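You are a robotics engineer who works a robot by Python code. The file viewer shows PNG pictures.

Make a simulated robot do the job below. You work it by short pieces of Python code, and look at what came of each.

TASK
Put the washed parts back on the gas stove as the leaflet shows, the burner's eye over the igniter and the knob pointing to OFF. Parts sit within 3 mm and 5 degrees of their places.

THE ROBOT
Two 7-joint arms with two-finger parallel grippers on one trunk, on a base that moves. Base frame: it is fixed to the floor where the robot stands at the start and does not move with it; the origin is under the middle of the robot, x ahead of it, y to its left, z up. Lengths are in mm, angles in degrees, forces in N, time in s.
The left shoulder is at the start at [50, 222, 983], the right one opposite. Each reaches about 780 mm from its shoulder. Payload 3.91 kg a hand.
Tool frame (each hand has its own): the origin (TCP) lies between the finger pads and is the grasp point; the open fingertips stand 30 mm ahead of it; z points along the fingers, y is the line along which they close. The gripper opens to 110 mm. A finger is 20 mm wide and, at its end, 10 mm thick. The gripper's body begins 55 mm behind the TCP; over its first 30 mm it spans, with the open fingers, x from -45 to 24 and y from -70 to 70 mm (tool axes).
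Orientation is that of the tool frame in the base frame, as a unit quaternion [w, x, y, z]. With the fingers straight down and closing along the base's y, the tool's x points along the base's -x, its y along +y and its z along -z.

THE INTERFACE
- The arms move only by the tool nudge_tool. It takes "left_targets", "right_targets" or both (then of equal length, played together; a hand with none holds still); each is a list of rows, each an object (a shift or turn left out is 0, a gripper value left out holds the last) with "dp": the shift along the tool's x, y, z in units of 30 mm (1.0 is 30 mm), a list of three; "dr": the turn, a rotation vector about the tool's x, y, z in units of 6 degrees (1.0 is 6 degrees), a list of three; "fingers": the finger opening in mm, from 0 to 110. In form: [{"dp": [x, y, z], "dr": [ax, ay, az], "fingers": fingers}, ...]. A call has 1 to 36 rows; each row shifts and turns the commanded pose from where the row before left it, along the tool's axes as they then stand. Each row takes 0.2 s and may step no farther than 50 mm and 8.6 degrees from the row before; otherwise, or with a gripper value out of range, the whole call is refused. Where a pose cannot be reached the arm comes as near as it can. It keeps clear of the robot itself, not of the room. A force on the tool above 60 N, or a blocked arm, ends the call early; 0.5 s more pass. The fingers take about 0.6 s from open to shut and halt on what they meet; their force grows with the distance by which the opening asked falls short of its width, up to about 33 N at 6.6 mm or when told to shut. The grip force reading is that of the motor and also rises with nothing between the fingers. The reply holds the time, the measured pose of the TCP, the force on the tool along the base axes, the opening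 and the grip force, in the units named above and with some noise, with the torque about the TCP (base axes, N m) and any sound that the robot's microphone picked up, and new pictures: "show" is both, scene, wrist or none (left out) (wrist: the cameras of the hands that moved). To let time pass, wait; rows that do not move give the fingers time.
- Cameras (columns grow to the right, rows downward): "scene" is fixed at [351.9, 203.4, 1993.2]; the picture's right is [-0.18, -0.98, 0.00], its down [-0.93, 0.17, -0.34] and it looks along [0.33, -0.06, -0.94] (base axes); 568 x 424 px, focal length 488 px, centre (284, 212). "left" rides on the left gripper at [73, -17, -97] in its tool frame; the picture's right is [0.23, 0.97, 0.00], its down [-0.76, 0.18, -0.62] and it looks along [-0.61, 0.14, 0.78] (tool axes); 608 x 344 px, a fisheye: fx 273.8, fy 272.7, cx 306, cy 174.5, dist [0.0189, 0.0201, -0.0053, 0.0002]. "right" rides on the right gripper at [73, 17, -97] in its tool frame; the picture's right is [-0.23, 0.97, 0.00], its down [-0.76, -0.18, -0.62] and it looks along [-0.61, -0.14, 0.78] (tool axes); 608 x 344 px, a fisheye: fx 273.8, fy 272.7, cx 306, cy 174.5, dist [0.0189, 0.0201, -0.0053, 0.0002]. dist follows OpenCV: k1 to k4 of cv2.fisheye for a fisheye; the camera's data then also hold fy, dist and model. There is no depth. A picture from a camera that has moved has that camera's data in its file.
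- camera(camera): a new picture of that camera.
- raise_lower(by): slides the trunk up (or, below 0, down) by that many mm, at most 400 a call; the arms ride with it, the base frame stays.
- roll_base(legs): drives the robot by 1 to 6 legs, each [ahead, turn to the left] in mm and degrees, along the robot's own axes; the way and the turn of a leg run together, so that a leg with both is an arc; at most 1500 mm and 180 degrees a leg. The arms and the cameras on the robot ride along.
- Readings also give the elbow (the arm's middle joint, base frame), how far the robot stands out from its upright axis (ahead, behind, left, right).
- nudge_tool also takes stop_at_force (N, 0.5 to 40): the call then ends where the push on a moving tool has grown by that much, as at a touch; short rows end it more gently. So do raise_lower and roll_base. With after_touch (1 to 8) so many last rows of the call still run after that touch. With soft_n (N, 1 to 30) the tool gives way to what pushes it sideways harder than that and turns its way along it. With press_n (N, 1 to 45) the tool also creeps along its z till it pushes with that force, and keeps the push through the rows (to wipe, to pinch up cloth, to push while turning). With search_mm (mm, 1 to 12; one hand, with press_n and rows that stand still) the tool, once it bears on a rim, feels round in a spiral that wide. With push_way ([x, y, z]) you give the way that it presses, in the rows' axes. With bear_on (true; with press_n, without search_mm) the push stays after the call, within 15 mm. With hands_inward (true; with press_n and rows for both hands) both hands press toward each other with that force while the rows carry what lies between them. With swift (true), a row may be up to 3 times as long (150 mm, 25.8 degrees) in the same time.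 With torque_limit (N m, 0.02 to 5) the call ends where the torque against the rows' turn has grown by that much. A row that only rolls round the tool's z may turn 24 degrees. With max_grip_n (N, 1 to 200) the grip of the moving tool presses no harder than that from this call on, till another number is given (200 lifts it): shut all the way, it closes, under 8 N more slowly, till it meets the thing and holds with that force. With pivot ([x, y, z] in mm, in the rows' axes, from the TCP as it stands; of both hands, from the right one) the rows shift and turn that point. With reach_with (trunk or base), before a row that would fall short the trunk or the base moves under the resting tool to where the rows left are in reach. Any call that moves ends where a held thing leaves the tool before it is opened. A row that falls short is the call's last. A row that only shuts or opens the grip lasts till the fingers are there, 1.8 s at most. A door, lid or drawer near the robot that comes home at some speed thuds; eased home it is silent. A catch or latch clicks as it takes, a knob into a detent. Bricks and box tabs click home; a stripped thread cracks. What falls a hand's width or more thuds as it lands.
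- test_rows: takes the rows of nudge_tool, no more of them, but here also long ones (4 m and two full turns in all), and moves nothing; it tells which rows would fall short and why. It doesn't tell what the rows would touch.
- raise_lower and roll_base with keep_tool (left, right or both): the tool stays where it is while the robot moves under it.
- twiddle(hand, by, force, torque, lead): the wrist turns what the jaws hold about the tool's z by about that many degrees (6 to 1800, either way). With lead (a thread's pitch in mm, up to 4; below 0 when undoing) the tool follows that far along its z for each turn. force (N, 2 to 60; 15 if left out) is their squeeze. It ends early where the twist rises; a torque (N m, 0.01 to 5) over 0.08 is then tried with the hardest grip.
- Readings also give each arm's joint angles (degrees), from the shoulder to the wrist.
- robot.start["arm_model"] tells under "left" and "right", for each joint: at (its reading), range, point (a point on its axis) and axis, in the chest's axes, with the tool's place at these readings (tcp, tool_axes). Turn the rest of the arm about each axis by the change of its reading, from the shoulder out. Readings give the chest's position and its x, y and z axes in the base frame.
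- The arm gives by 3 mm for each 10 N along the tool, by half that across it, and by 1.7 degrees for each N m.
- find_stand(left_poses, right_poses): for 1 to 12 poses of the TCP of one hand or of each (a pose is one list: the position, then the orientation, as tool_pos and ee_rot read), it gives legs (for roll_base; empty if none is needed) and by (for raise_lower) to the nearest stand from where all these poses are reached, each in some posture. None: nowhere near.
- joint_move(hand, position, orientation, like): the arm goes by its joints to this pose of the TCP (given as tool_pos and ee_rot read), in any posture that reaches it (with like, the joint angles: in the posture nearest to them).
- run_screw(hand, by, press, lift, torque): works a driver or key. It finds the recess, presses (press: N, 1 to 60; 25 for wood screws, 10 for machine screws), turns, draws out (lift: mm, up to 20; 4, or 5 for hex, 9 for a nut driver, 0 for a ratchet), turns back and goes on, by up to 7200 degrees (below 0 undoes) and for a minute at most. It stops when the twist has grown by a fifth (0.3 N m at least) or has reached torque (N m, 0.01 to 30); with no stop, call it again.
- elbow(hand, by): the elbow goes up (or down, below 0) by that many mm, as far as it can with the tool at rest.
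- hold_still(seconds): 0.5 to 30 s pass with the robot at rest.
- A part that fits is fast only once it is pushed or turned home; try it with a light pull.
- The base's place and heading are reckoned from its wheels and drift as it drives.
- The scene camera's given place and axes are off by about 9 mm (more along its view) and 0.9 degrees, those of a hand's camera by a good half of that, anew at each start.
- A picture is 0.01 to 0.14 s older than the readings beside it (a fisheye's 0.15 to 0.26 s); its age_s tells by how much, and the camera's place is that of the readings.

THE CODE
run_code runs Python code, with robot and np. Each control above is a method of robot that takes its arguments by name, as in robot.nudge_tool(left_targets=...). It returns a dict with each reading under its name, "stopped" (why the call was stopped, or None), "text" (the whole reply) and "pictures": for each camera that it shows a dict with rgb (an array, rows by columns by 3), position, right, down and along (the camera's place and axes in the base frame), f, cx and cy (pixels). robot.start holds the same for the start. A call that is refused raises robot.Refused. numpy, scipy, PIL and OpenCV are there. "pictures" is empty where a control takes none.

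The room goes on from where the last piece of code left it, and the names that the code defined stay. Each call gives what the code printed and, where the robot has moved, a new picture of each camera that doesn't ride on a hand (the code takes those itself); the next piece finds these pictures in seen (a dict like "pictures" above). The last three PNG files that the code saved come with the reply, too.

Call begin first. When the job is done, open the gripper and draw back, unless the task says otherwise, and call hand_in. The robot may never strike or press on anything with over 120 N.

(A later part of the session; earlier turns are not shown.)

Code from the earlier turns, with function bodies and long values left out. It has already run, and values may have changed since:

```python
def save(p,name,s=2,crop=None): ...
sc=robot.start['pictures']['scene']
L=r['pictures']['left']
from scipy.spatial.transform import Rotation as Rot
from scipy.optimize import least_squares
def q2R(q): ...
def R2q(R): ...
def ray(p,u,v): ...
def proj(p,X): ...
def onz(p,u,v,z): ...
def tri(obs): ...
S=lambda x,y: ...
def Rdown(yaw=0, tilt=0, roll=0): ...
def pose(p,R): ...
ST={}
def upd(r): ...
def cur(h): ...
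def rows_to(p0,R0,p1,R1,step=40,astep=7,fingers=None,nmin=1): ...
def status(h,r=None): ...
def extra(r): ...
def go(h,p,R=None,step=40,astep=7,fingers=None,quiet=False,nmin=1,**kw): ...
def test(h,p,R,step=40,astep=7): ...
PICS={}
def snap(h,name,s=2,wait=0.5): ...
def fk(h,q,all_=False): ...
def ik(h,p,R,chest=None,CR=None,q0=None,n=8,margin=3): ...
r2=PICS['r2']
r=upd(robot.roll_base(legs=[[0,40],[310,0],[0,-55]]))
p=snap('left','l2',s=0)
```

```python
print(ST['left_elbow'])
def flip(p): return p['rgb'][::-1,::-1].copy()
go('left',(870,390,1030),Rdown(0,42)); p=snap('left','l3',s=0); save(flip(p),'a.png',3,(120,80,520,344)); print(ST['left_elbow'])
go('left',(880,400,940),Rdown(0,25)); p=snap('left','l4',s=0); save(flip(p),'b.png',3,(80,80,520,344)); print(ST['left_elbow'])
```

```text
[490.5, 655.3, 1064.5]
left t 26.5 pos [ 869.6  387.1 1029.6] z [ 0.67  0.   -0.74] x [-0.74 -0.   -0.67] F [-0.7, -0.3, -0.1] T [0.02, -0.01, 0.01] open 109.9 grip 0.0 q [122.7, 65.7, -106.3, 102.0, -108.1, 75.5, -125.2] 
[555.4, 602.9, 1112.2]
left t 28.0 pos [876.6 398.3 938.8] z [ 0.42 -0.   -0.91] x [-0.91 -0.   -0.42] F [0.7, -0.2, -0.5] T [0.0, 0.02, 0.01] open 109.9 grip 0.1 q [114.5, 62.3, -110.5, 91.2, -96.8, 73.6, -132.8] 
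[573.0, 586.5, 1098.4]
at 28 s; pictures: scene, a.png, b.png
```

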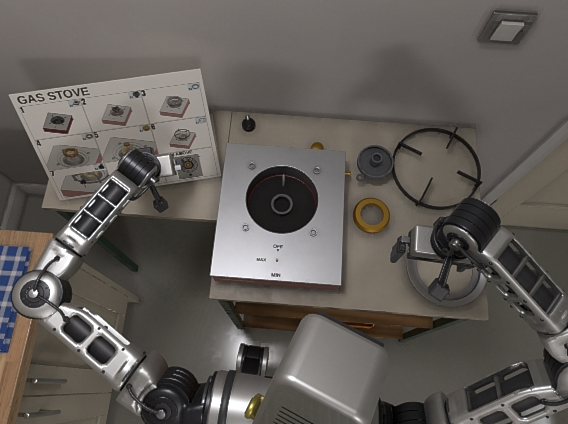

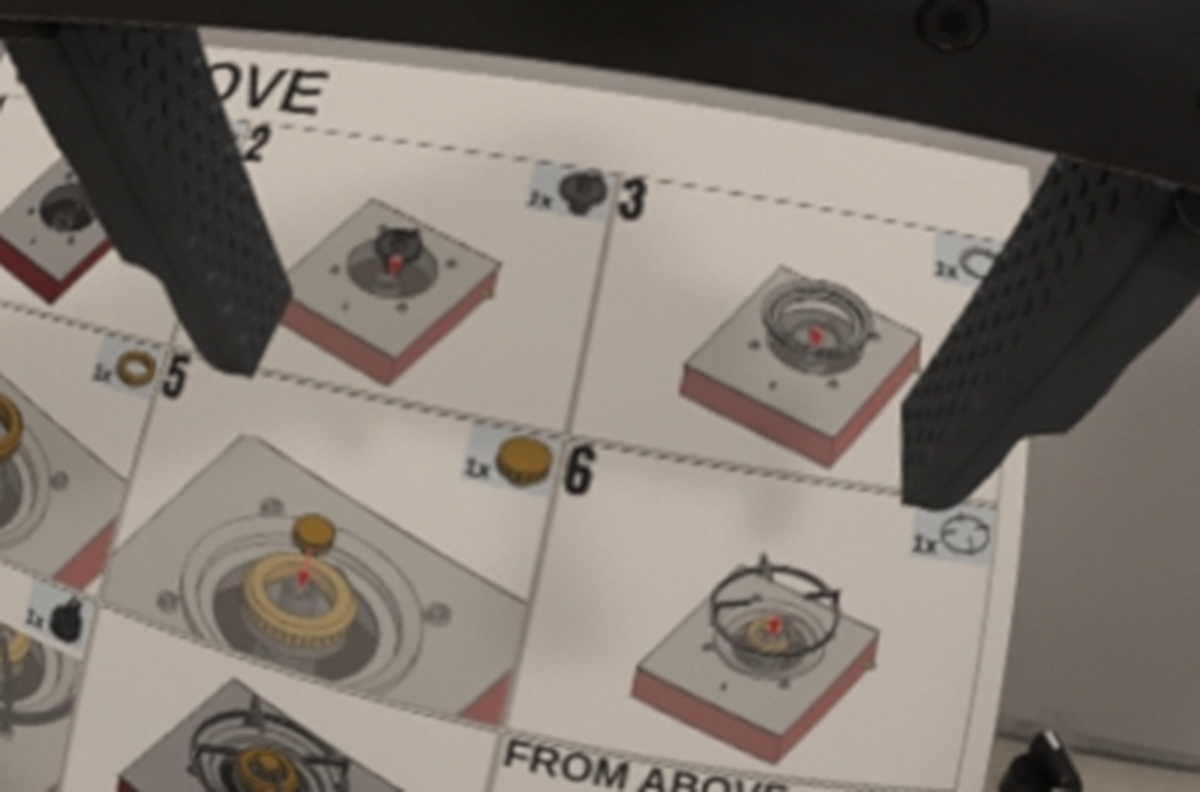

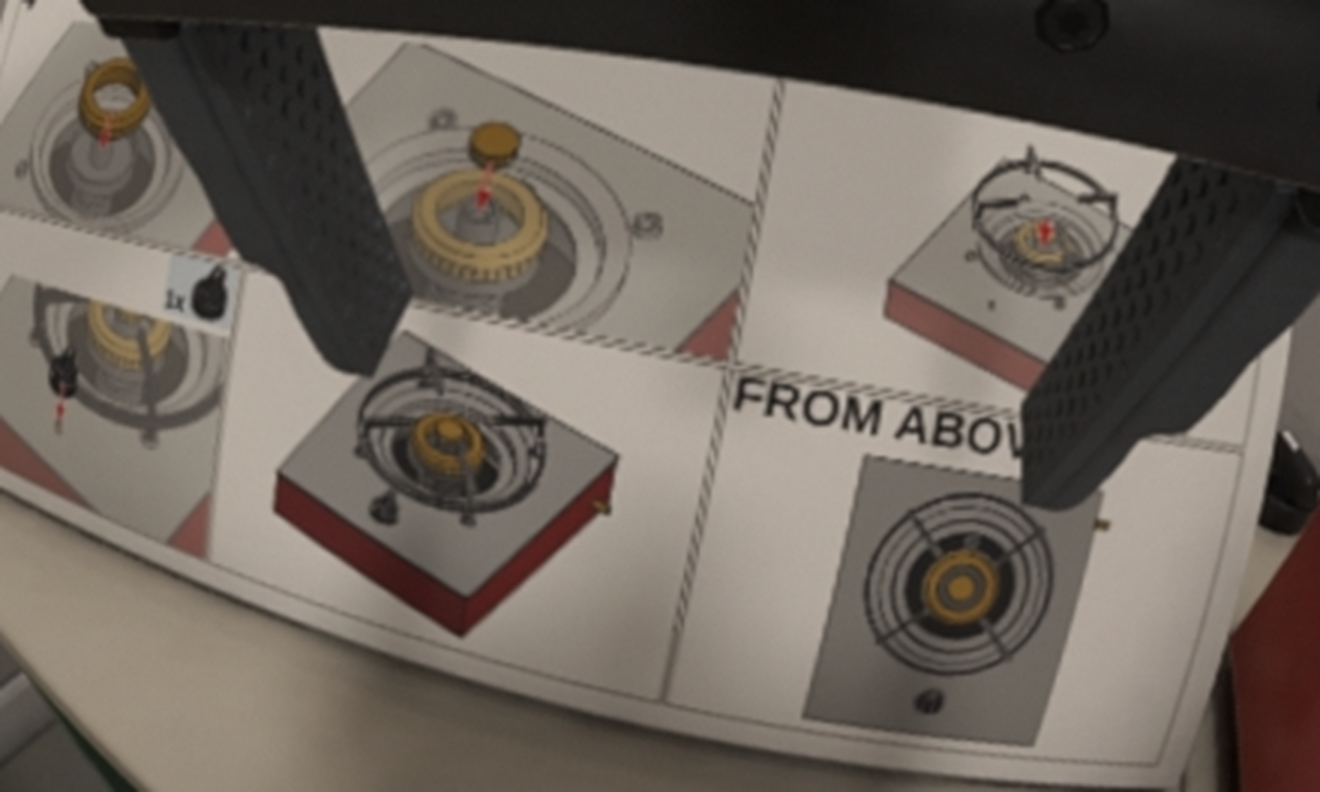

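```python
l1=PICS['l1'];r3=PICS['r3']
for n,a,b in [('sFR',(400,11),(914,172)),('sFL',(661,38),(1079,143)),('sBL',(618,262),(1052,300)),('tube',(525,125),(973,220)),('cBL',(695,332),(1090,333)),('eye',(290,214),(786,345)),('ring',(268,98),(727,257))]:
    print(n,tri([(l1,a[0]/2,a[1]/2),(r3,b[0]/2,b[1]/2)]))
go('left',(830,330,1030),Rdown(0,15))
C=np.array([780,125,0])
for i,(dx,dy,z,roll) in enumerate([(0,0,1000,0),(-20,20,990,-80),(-30,20,990,-160)]):
    go('left',C+(dx,dy,z),Rdown(-15,0,roll)); snap('left','lc%d'%i)
```

```text
sFR (array([664.53,  54.22, 904.26]), [5.281151552028347, 5.281151552028442])
sFL (array([701.54, 206.13, 904.79]), [4.707097283042381, 4.707097283042085])
sBL (array([853.95, 169.43, 903.71]), [4.512294487770062, 4.512294487770036])
tube (array([758.21, 112.91, 865.03]), [5.753597293298812, 5.7535972932986885])
cBL (array([924.73, 222.63, 903.01]), [0.6144698859445655, 0.6144698859445574])
eye (array([796.76, -89.76, 870.05]), [6.624350688355269, 6.624350688355224])
ring (array([ 706.34, -103.46,  830.98]), [4.997968093063186, 4.997968093063222])
left t 29.7 pos [ 828.2  332.3 1031.4] z [ 0.26 -0.   -0.97] x [-0.97  0.   -0.26] F [0.3, -0.4, -1.4] T [-0.06, 0.0, 0.02] open 109.9 grip 0.0 q [121.9, 50.8, -103.5, 86.6, -82.7, 93.4, -128.5] 
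left t 31.3 pos [ 786.4  123.8 1000.1] z [-0.01  0.01 -1.  ] x [-0.97  0.26  0.01] F [0.0, 0.1, 0.1] T [0.0, 0.01, -0.03] open 109.9 grip 0.1 q [112.3, 16.3, -100.1, 62.4, -69.2, 97.3, -131.9] 
left t 34.5 pos [756.  144.1 988.5] z [ 0. -0. -1.] x [-0.42 -0.91 -0.  ] F [1.0, 0.0, 0.4] T [0.01, 0.03, 0.01] open 109.9 grip 0.0 q [118.9, 22.6, -109.1, 77.4, -62.8, 89.3, -46.9] 
left t 37.8 pos [750.5 146.7 991.2] z [-0. -0. -1.] x [ 0.82 -0.58  0.  ] F [-0.2, -0.7, -0.5] T [0.0, 0.02, -0.03] open 109.9 grip 0.0 q [126.3, 20.5, -120.0, 79.4, -53.8, 83.3, 29.8]
at 38 s; pictures: scene, lc0.png, lc1.png, lc2.png
```

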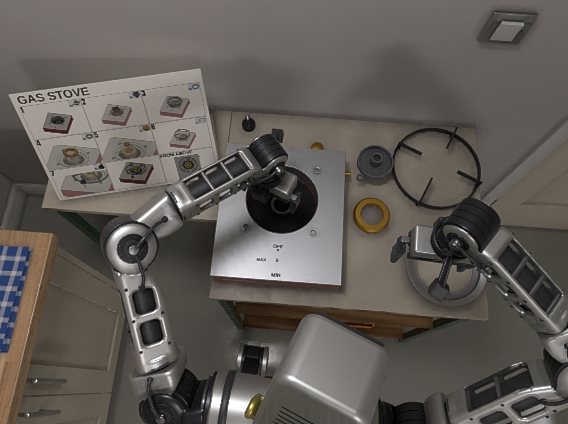

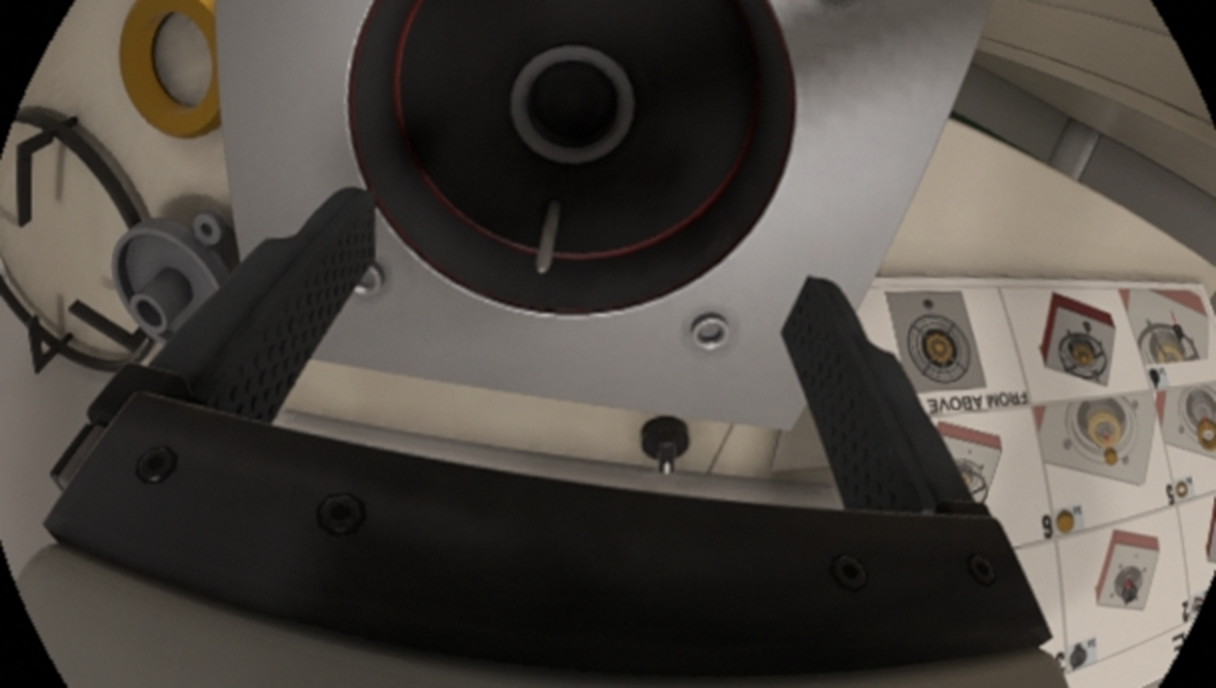

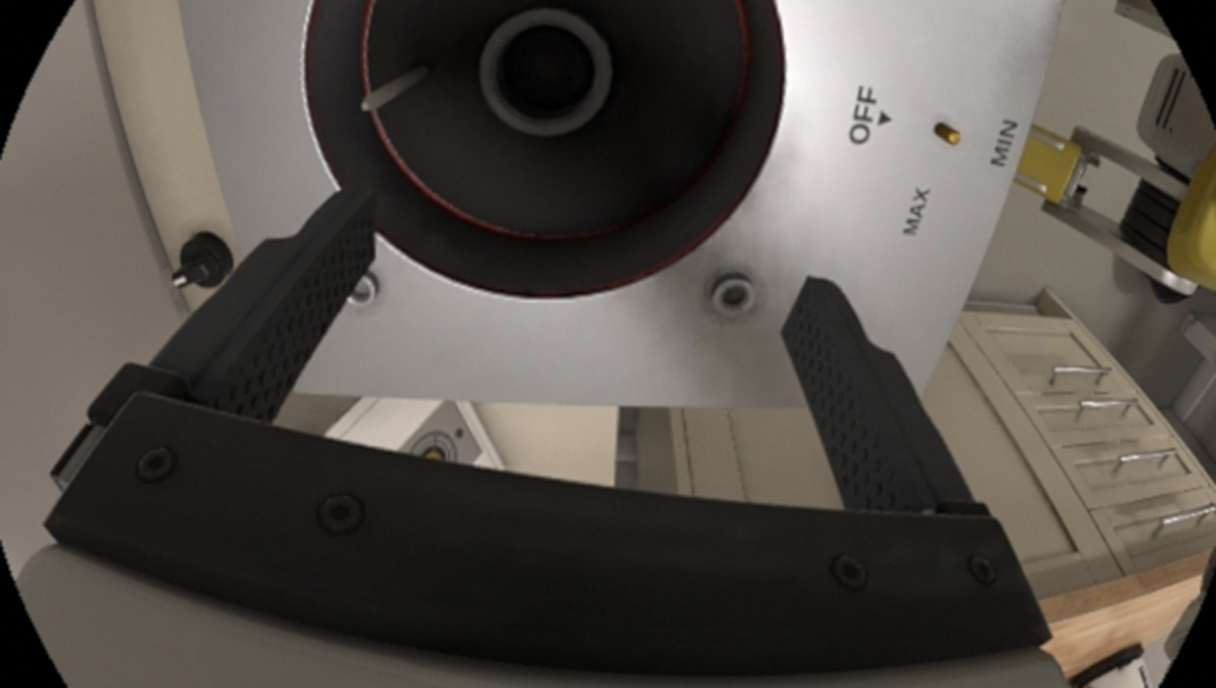

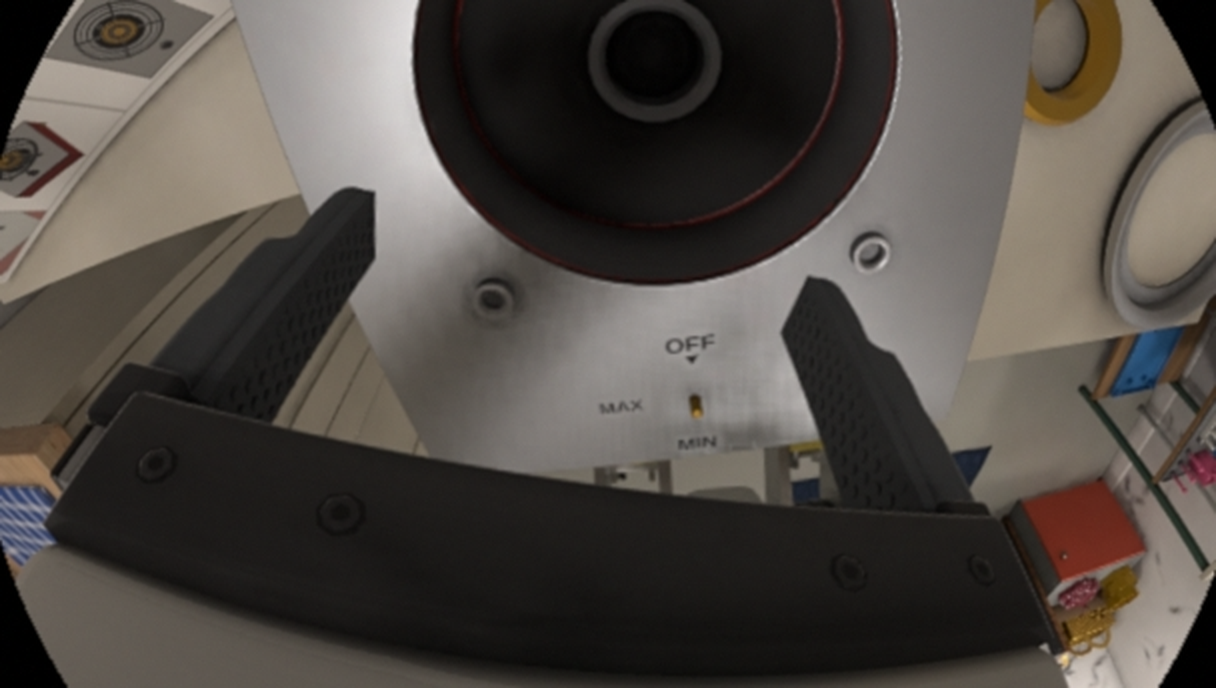

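```python
go('left',(765,95,1030),Rdown(-15,0,-250)); snap('left','lc3',s=0)
go('left',(740,130,1080),Rdown(-15,0,-180)); snap('left','lc4',s=0)
go('left',(740,130,1060),Rdown(-15,0,-90)); snap('left','lc5',s=0)
go('left',(700,140,1040),Rdown(-15,15,-20)); snap('left','lc6',s=0)
go('left',(660,150,985),Rdown(-15,0,0)); snap('left','lc7',s=0)
def sheet(names,fn,s=1,cols=2,ims=None):
    ims=ims or [PICS[n]['rgb'] for n in names]
    while len(ims)%cols: ims.append(np.zeros_like(ims[0]))
    a=np.vstack([np.hstack(ims[i:i+cols]) for i in range(0,len(ims),cols)]); save(a,fn,s)
sheet(['lc3','lc4','lc5','lc6'],'a.png',1.5); save(PICS['lc7'],'b.png')
```

```text
left t 41.3 pos [ 765.2   94.8 1028.6] z [-0. -0. -1.] x [ 0.57  0.82 -0.01] F [0.7, -0.4, 0.4] T [-0.01, 0.02, 0.01] open 109.9 grip 0.2 q [127.9, 6.5, -125.4, 59.5, -42.9, 87.8, 112.6] 
left t 44.2 pos [ 738.5  130.1 1081. ] z [ 0.01 -0.   -1.  ] x [ 0.97 -0.25  0.01] F [0.5, 0.1, 0.4] T [0.0, -0.01, 0.0] open 109.9 grip 0.0 q [129.7, 15.9, -111.4, 67.5, -52.1, 97.1, 49.7] 
left t 47.6 pos [ 741.5  129.2 1060.3] z [ 0.  0. -1.] x [-0.27 -0.96 -0.  ] F [0.7, -0.2, -0.6] T [0.02, 0.0, -0.02] open 109.9 grip 0.2 q [121.3, 18.6, -100.1, 69.7, -62.4, 100.6, -36.8] 
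left t 50.7 pos [ 699.9  138.9 1039.4] z [ 0.25 -0.06 -0.97] x [-0.97 -0.09 -0.24] F [0.2, 0.3, 0.9] T [-0.02, -0.01, 0.01] open 109.9 grip 0.1 q [120.3, 28.3, -93.4, 97.7, -76.4, 93.0, -88.4] 
left t 52.4 pos [659.8 151.6 984.7] z [-0. -0. -1.] x [-0.97  0.26  0.  ] F [-0.3, -1.2, -0.4] T [0.0, 0.0, -0.04] open 109.9 grip 0.1 q [113.0, 30.0, -92.9, 101.3, -68.8, 94.3, -105.9]
at 53 s; pictures: scene, a.png, b.png
```

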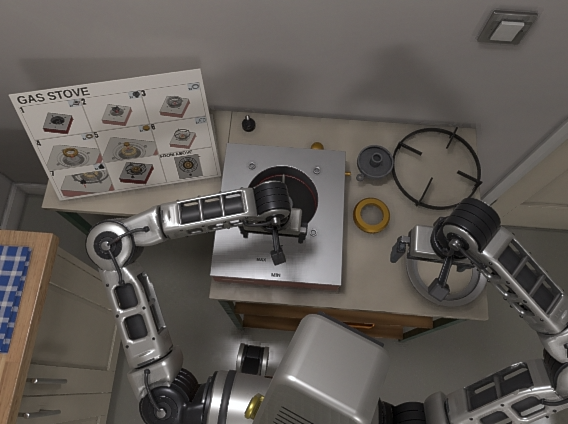

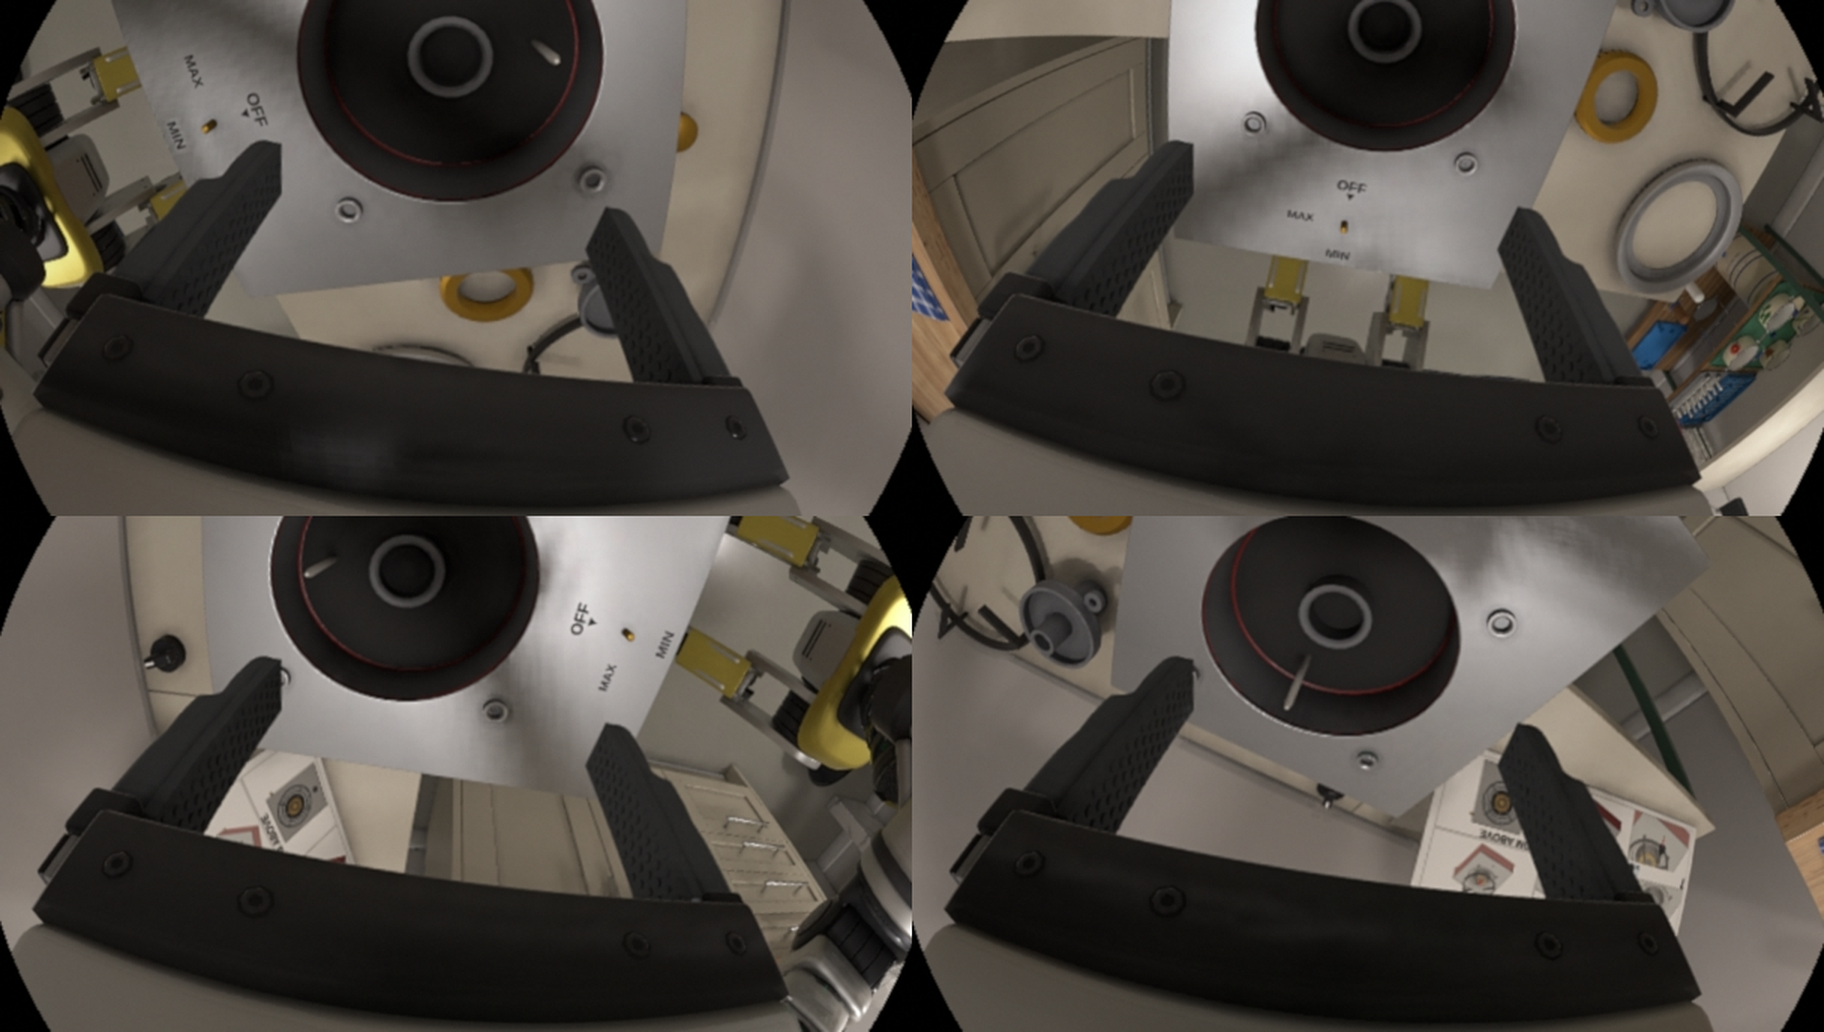

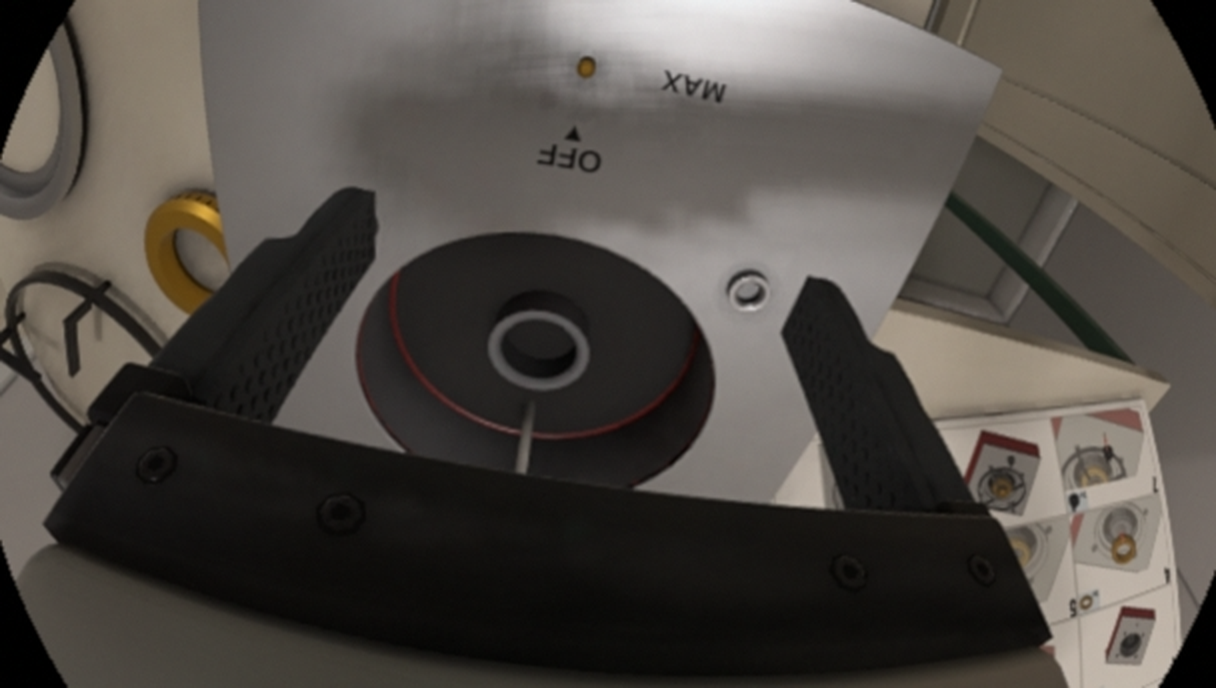

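```python
CAL={'left':np.zeros(6),'right':np.zeros(6)}
def cam(p,c=None):
    if isinstance(p,str): p=PICS[p]
    if p['hand']=='scene': return p
    c=CAL[p['hand']] if c is None else c
    A=np.array([p['right'],p['down'],p['along']]).T
    U,_,Vt=np.linalg.svd(A);A=U@Vt
    B=A@Rot.from_rotvec(np.radians(c[3:6])).as_matrix()
    q=dict(p); q['position']=p['position']+A@c[:3]; q['right'],q['down'],q['along']=B.T
    return q
def mk(d,s,ox=0,oy=0): return {k:((x-ox+.5)/s-.5,(y-oy+.5)/s-.5) for k,(x,y) in d.items()}
OBSL={
'lc0':mk(dict(tube=(572,104),sBL=(709,330),ign=(543,268),cBL=(793,429)),2),
'lc1':mk(dict(tube=(545,72),sFL=(734,294),tri=(884,119),ign=(366,105),stem=(953,137)),2),
'lc2':mk(dict(tube=(654,58),sFL=(493,299),sFR=(870,252),tri=(691,359),stem=(697,412)),2),
'lc3':mk(dict(tube=(450,57),sFR=(348,210),sBR=(592,180),tri=(245,114),ign=(555,61),stem=(206,129)),1.5),
'lc4':mk(dict(tube=(1385,27),sFL=(1254,123),sFR=(1466,163),tri=(1350,196),stem=(1344,230),cFR=(1494,289)),1.5,912),
'lc5':mk(dict(tube=(407,571),sFL=(495,711),tri=(592,622),ign=(308,575),stem=(631,637)),1.5,0,516),
'lc6':mk(dict(tube=(1335,616),sFL=(1501,623),sBL=(1367,761),ign=(1288,707),cBL=(1397,817),cFL=(1709,567)),1.5,912,516),
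'lc7':mk(dict(tube=(539,349),sFL=(748,290),tri=(573,134),stem=(586,67),cFL=(1001,70)),2),
'l1':mk(dict(tube=(525,125),sFR=(400,11),sFL=(661,38),sBL=(618,262),sBR=(401,238),cBL=(695,332),ign=(510,225)),2)}
def bundle(OBS,h,fixcal=False):
    names=sorted({k for o in OBS.values() for k in o})
    names=[n for n in names if sum(n in o for o in OBS.values())>1]
    X0=np.array([tri([(cam(i),*o[n]) for i,o in OBS.items() if n in o])[0] for n in names])
    def f(x):
        c=CAL[h] if fixcal else x[:6];X=x[6:].reshape(-1,3);res=[]
        for i,o in OBS.items():
            cp=cam(i,c)
            for n,uv in o.items():
                if n in names: res+=list(proj(cp,X[names.index(n)])-uv)
        return np.r_[res,x[:3]/5*.5,x[3:6]/.6*.5]
    r=least_squares(f,np.r_[CAL[h],X0.ravel()])
    print('cal',r.x[:6],'rms',np.sqrt(np.mean(r.fun[:-6]**2)))
    k=0
    for i,o in OBS.items():
        m=sum(n in names for n in o); print(i,r.fun[k:k+2*m].round(1)); k+=2*m
    P=dict(zip(names,r.x[6:].reshape(-1,3)))
    for n in P: print(n,P[n])
    return r.x[:6],P
cL,PL=bundle(OBSL,'left')
```

```text
cal [ 3.15  4.23  5.71 -0.17  0.36  0.68] rms 0.45454722321218577
lc0 [-1.2  0.5  0.   0.5 -1.3  0.3 -0.1 -0.4]
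lc1 [ 0.   0.2 -0.5 -0.4 -0.3 -0.1  0.4  0.6 -0.4 -0.1]
lc2 [ 0.2  0.   0.9 -0.3  0.1  0.2  0.8 -0.3  0.5  0. ]
lc3 [-0.  -0.8  0.5 -0.2 -0.1 -0.1 -0.2 -0.5  0.5 -0.9 -0.8 -0.1]
lc4 [-0.3 -0.1 -0.1  0.2 -0.   0.2  0.2 -0.2  0.1 -0.6]
lc5 [ 0.5  0.7  0.6  0.5  0.5  1.   0.4  0.3 -0.   0.6]
lc6 [ 0.2  0.1 -0.2  0.7 -0.1 -0.2 -0.2 -0.4  1.   0.2 -0.5 -0.5]
lc7 [-0.6 -0.5  0.3 -0.1 -0.1  0.  -0.3 -0.1  0.6  0.2]
l1 [-0.2  0.   0.2 -0.1  0.7 -0.1  0.2 -0.6 -0.1  0.1 -0.8  0.7 -0.6 -0.3]
cBL [941.32 227.12 894.24]
cFL [615.42 300.78 899.29]
ign [829.12 100.02 902.08]
sBL [867.7  172.4  898.04]
sBR [831.25  17.49 898.01]
sFL [714.41 211.04 894.15]
sFR [675.84  55.09 895.01]
stem [623.11 150.62 902.01]
tri [648.3  144.39 892.29]
tube [773.21 113.68 853.23]
at 53 s; pictures: none, as the robot has not moved
```

```python
CAL['left']=cL
def T(*obs):
    o=[]
    for n,x,y,s,ox,oy in obs: o.append((cam(n),(x-ox+.5)/s-.5,(y-oy+.5)/s-.5))
    X,e=tri(o); return X,np.round(e,1)
print('eye',T(('l1',290,214,2,0,0),('lc0',207,229,2,0,0),('lc6',1093,601,1.5,912,516),('lc4',1640,6,1.5,912,0),('lc3',583,274,1.5,0,0)))
print('btube',T(('lc0',147,313,2,0,0),('lc6',1043,640,1.5,912,516)))
print('knob',T(('l1',619,360,2,0,0),('lc0',664,438,2,0,0),('lc5',166,653,1.5,0,516),('lc1',204,258,2,0,0)))
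print('knobtip',T(('l1',621,386,2,0,0),('lc0',666,468,2,0,0),('lc5',148,664,1.5,0,516),('lc1',178,282,2,0,0)))
print('ring',T(('l1',264,99,2,0,0),('lc4',1620,96,1.5,912,0)))
print('side tbl corner',T(('l1',1108,219,2,0,0),('lc7',1170,384,2,0,0),('lc6',1715,830,1.5,912,516)))
print('cap',onz(cam('lc3'),683/1.5,131/1.5,828),onz(cam('l1'),430/2,300/2,828))
for n,(u,v) in dict(knob=(195,100),cap=(468,190),ring=(686,460),grate=(947,275),tray=(981,670),tBR=(1105,115),tBL=(128,48),tFL=(38,792),tFR=(1152,876)).items():
    print(n,onz(*S(u,v),815))
print(onz(*S(328,398),893),onz(*S(308,640),893))
```

```text
eye (array([810.27, -93.37, 860.29]), array([0.6, 1. , 0.6, 1.5, 2. ]))
btube (array([ 843.56, -139.99,  886.88]), array([0.8, 0.8]))
knob (array([1037.55,  162.32,  806.94]), array([1. , 1.9, 0.5, 0.9]))
knobtip (array([1048.93,  163.27,  829.46]), array([2.6, 0.6, 1.8, 1.3]))
ring (array([ 717.99, -116.95,  813.66]), array([3., 3.]))
side tbl corner (array([881.  , 721.99, 813.22]), array([1.6, 2.8, 3.9]))
cap [930.09  -7.5  828.  ] [930.69  -5.89 828.  ]
knob [1037.4   178.74  815.  ]
cap [936.43   8.32 815.  ]
ring [722.33 -90.32 815.  ]
grate [ 818.06 -291.55  815.  ]
tray [ 556.15 -236.63  815.  ]
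tBR [ 914.73 -431.81  815.  ]
tBL [1086.15  218.11  815.  ]
tFL [585.31 345.12 815.  ]
tFR [ 417.31 -300.65  815.  ]
[775.21 132.77 893.  ] [629.32 170.74 893.  ]
at 53 s; pictures: none, as the robot has not moved
```

```python
go('left',(640,260,1060),Rdown(-15,0,0))
r=upd(robot.roll_base(legs=[[0,42]])); extra(r); print(r['stopped'],ST['robot x, y, heading'],ST['chest position'],ST['left_elbow']); status('left');status('right')
def best(h,p,R,**k):
    o=sorted(ik(h,p,R,**k),key=lambda a:a[0]); o1=[a for a in o if a[0]<1]
    return [(round(a[0],1),a[1].round(0).tolist()) for a in (o1[:1] if o1 else o[:1])]
for n,p,roll in [('burner',(840,-137,865),55),('stove',(772,114,900),194),('stoveUp',(772,114,1000),194),('cap',(935,-8,835),14),('cap2',(935,-8,835),194),('tray',(553,-256,830),14),('grate',(815,-311,850),14)]:
    print(n,best('right',p,Rdown(0,0,roll),n=3))
```

```text
left t 54.1 pos [ 637.6  258.4 1059.5] z [ 0. -0. -1.] x [-0.97  0.26 -0.  ] F [-0.1, -0.3, 0.7] T [0.02, 0.02, -0.02] open 109.9 grip 0.1 q [122.4, 47.5, -87.1, 110.3, -59.4, 106.5, -109.6] 
None [247.7, 190.9, 23.8] [248.1, 191.1, 1041.5] [286.6, 676.6, 1158.5]
left t 56.5 pos [ 496.1  500.4 1059.6] z [ 0.  0. -1.] x [-0.89 -0.46 -0.  ] F [-1.0, -1.1, 0.2] T [0.02, -0.03, 0.0] open 109.9 grip 0.1 q [122.4, 47.3, -87.2, 110.1, -59.4, 106.6, -109.0] 
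right t 56.5 pos [ 648.7  144.5 1150.9] z [ 0.  0. -1.] x [-0.92 -0.4  -0.  ] F [0.4, 0.4, 0.2] T [0.02, 0.01, -0.02] open 110.1 grip 0.1 q [142.8, 44.3, -100.5, 96.1, -48.7, 111.9, -123.5] 
burner [(0.0, [94.0, 80.0, -93.0, 78.0, -90.0, 92.0, -103.0])]
stove [(0.0, [114.0, 56.0, -113.0, 100.0, -77.0, 85.0, 79.0])]
stoveUp [(0.0, [123.0, 53.0, -107.0, 94.0, -70.0, 98.0, 77.0])]
cap [(0.0, [90.0, 49.0, -95.0, 48.0, -87.0, 87.0, -143.0])]
cap2 [(0.0, [93.0, 49.0, -101.0, 48.0, -83.0, 85.0, 36.0])]
tray [(0.0, [63.0, 140.0, -90.0, 123.0, -81.0, 65.0, -161.0])]
grate [(0.0, [104.0, 35.0, 105.0, 56.0, -112.0, -78.0, -49.0])]
at 57 s; pictures: scene
```

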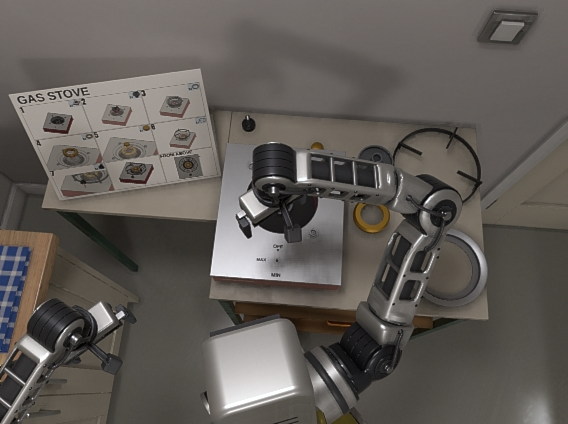

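```python
V=[((700,140,1040),Rdown(-14,10,0)),((780,114,1000),Rdown(-14,0,0)),((760,90,1020),Rdown(-14,0,90)),((750,120,1060),Rdown(-14,0,180)),((760,140,1000),Rdown(-14,0,260)),((690,130,985),Rdown(-14,0,180))]
for i,(p,R) in enumerate(V):
    r=go('right',p,R); snap('right','rc%d'%i,s=0); print(ST['right_elbow'])
    if r['stopped']: break
sheet(['rc0','rc1','rc2','rc3'],'a.png',1.5); sheet(['rc4','rc5'],'b.png',1.5)
```

```text
right t 58.2 pos [ 698.   142.  1037.3] z [ 0.17 -0.04 -0.98] x [-0.96  0.24 -0.18] F [0.6, 0.3, 0.3] T [0.02, 0.01, 0.01] open 110.1 grip 0.0 q [138.6, 49.8, -112.7, 111.0, -66.7, 95.1, -86.7] 
[602.4, -133.0, 1191.5]
right t 59.7 pos [781.8 111.4 999.2] z [-0.   -0.01 -1.  ] x [-0.97  0.24  0.  ] F [0.1, 0.8, -0.1] T [-0.03, 0.0, 0.0] open 110.1 grip 0.1 q [128.6, 50.8, -116.3, 91.3, -66.6, 94.9, -106.1] 
[623.0, -126.5, 1158.2]
right t 63.2 pos [ 761.3   89.7 1021.5] z [-0.  0. -1.] x [0.25 0.97 0.  ] F [-0.3, 0.2, 0.4] T [0.0, 0.01, 0.01] open 110.1 grip 0.1 q [140.7, 52.7, -126.5, 95.9, -61.2, 93.8, -17.1] 
[596.5, -146.0, 1183.1]
right t 66.9 pos [ 748.1  121.  1061.3] z [ 0.  0. -1.] x [ 0.97 -0.25  0.  ] F [-1.1, 0.2, 0.4] T [0.01, -0.02, -0.01] open 110.1 grip 0.1 q [144.7, 45.2, -127.5, 92.0, -54.6, 94.8, 73.8] 
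[591.0, -119.3, 1214.4]
right t 70.2 pos [760.9 138.3 998.9] z [-0. -0. -1.] x [-0.07 -1.    0.  ] F [1.0, 0.4, 0.8] T [-0.02, 0.0, -0.01] open 110.1 grip 0.1 q [136.9, 44.5, -127.9, 94.7, -58.8, 86.9, 156.3] 
[611.0, -107.6, 1195.2]
right t 73.5 pos [689.9 129.9 986.1] z [ 0.  0. -1.] x [ 0.97 -0.24  0.  ] F [-0.3, 0.1, -0.1] T [-0.01, 0.01, 0.01] open 110.1 grip 0.0 q [133.9, 54.6, -116.6, 113.5, -63.9, 90.3, 91.0] 
[608.5, -145.5, 1163.7]
at 74 s; pictures: scene, a.png, b.png
```

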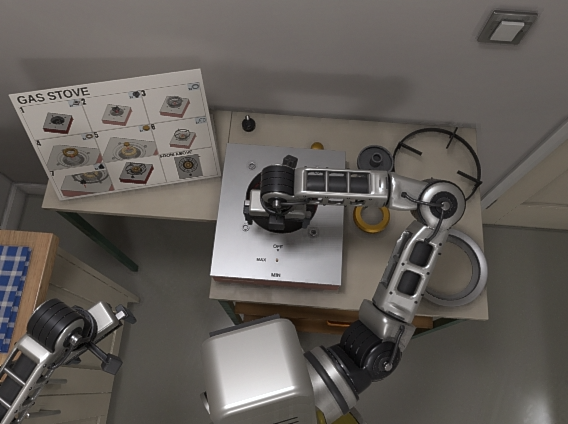

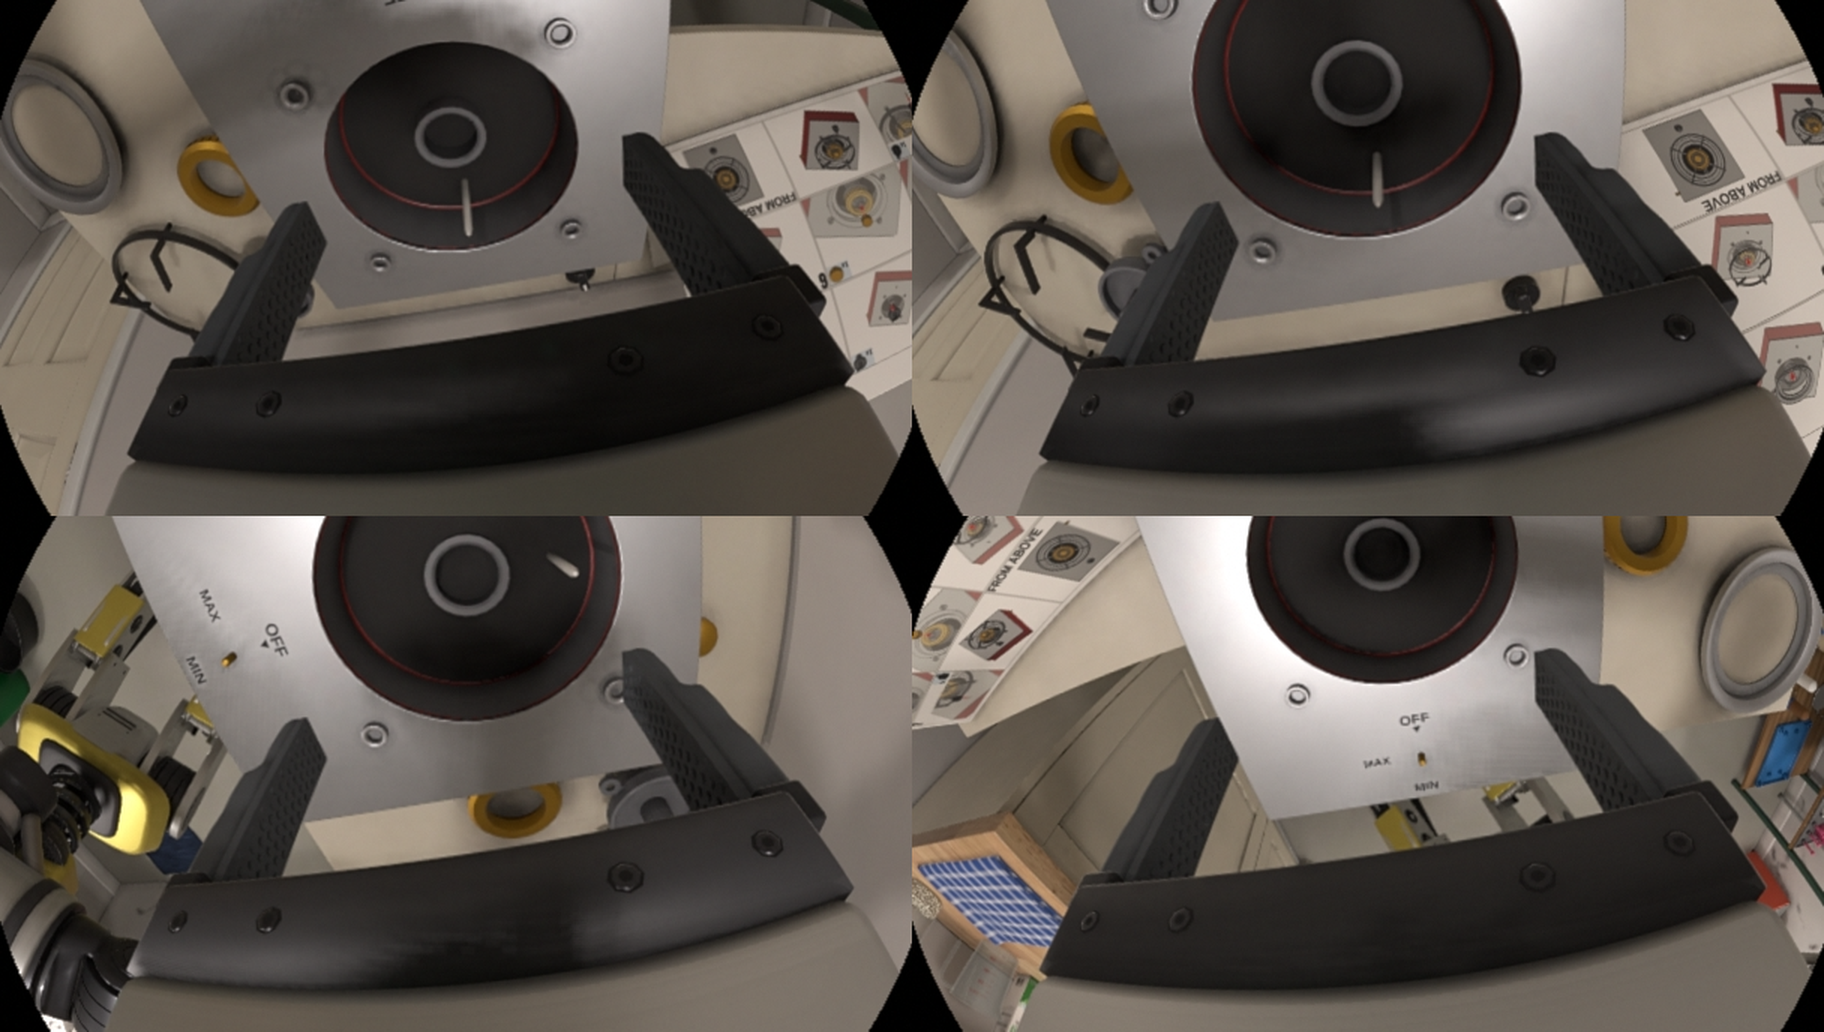

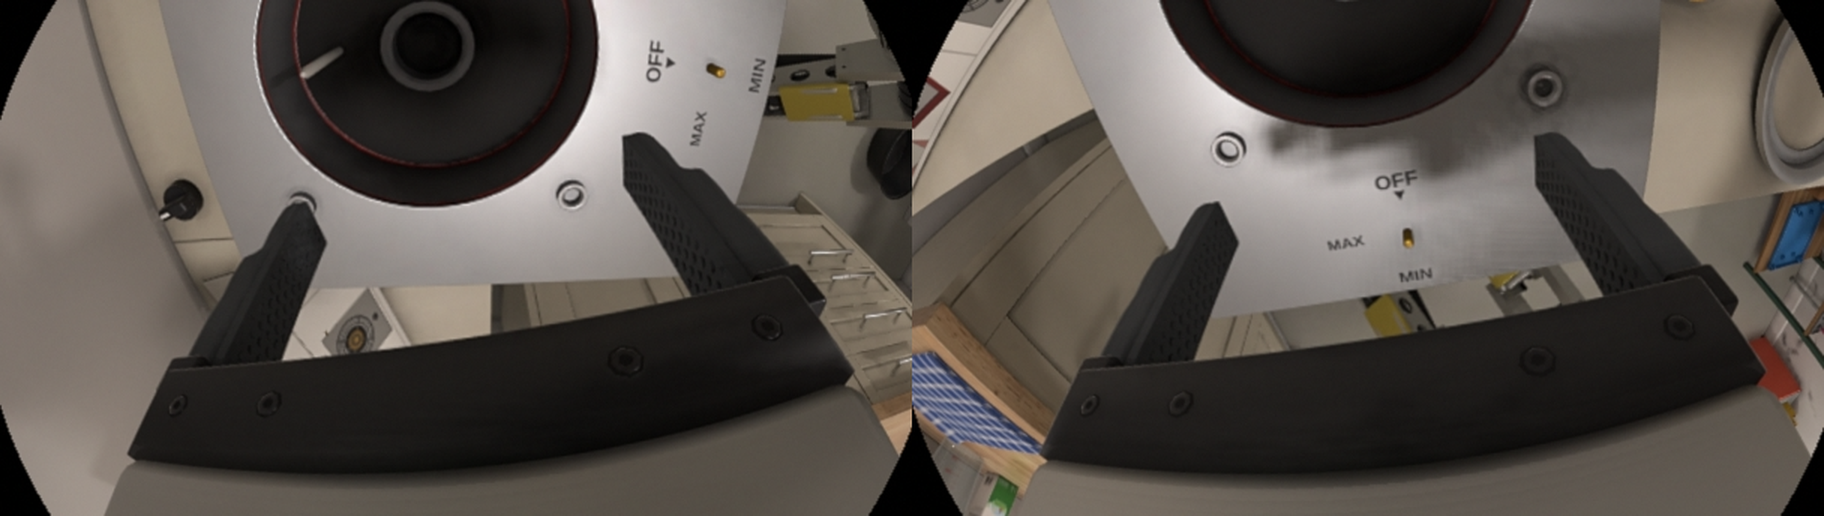

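```python
OBSR={
'rc0':mk(dict(tube=(450,137),sFL=(560,32),sFR=(294,95),sBL=(572,230),sBR=(380,263),ign=(469,233),cBR=(335,307)),1.5),
'rc1':mk(dict(tube=(1357,83),sBL=(1516,207),sBR=(1263,252),ign=(1378,204)),1.5,912),
'rc2':mk(dict(tube=(466,575),sFR=(374,735),tri=(265,645),ign=(575,573),stem=(226,663)),1.5,0,516),
'rc3':mk(dict(tube=(1382,553),sFL=(1298,695),sFR=(1517,656),tri=(1416,729),stem=(1422,763),cFL=(1274,819)),1.5,912,516),
'rc4':mk(dict(tube=(427,45),sFL=(571,195),tri=(670,63),ign=(304,74),stem=(721,72)),1.5),
'rc5':mk(dict(sFL=(1228,149),sFR=(1544,88),tri=(1399,195),stem=(1408,242)),1.5,912)}
cR,PR=bundle(OBSR,'right'); CAL['right']=cR
go('right',(800,0,1020),Rdown(0,0,120))
for i,(p,R) in enumerate([((835,-135,975),Rdown(0,0,55)),((825,-130,965),Rdown(0,0,140))]):
    r=go('right',p,R); snap('right','rb%d'%i,s=2); print(ST['right_elbow'])
```

```text
cal [-1.16 -1.76 13.42 -0.35  0.15 -0.47] rms 0.5685195929698761
rc0 [ 0.7 -0.5  0.7  0.4  0.5 -0.2  0.5  0.1  0.9 -0.6  0.6  0.1]
rc1 [-1.6  0.8 -0.4 -0.1 -0.7  0.4 -1.5  0.5]
rc2 [ 0.4 -0.7  0.2  0.2 -0.6 -0.1 -0.4 -1.2 -0.5 -0.3]
rc3 [-0.4  0.6 -0.9  0.2  0.2  0.3  0.1 -0.   0.1 -0.3]
rc4 [ 0.3  0.1  0.2 -0.3 -0.2  0.3 -0.  -0.1 -0.7  0.4]
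rc5 [ 1.1 -0.1  0.2 -0.1  0.5 -0.4  0.9  0.4]
ign [826.28  92.33 890.79]
sBL [865.06 164.76 886.98]
sBR [829.93   8.03 881.56]
sFL [712.94 203.82 881.78]
sFR [672.93  47.71 882.97]
stem [623.54 143.3  893.17]
tri [648.72 137.05 884.51]
tube [770.72 106.05 841.8 ]
right t 76.7 pos [ 801.     3.2 1019.8] z [-0. -0. -1.] x [ 0.5   0.87 -0.  ] F [0.4, 0.2, -0.8] T [0.01, 0.0, -0.02] open 110.1 grip 0.1 q [130.6, 64.5, -113.1, 88.2, -73.7, 104.6, -13.9] 
right t 79.1 pos [ 834.2 -136.6  975.7] z [-0. -0. -1.] x [-0.58  0.82 -0.  ] F [-0.5, 0.5, 0.7] T [0.0, 0.04, -0.03] open 110.1 grip 0.0 q [130.1, 75.7, -116.8, 75.1, -84.2, 104.3, -103.7] 
[568.5, -220.8, 1091.5]
right t 82.6 pos [ 826.6 -130.   963.1] z [ 0.  0. -1.] x [0.77 0.64 0.  ] F [-0.6, -0.2, 0.0] T [0.01, -0.01, 0.02] open 110.1 grip 0.1 q [129.8, 77.7, -117.0, 79.2, -84.3, 103.3, -15.5] 
[561.9, -226.4, 1085.1]
at 83 s; pictures: scene, rb0.png, rb1.png
```

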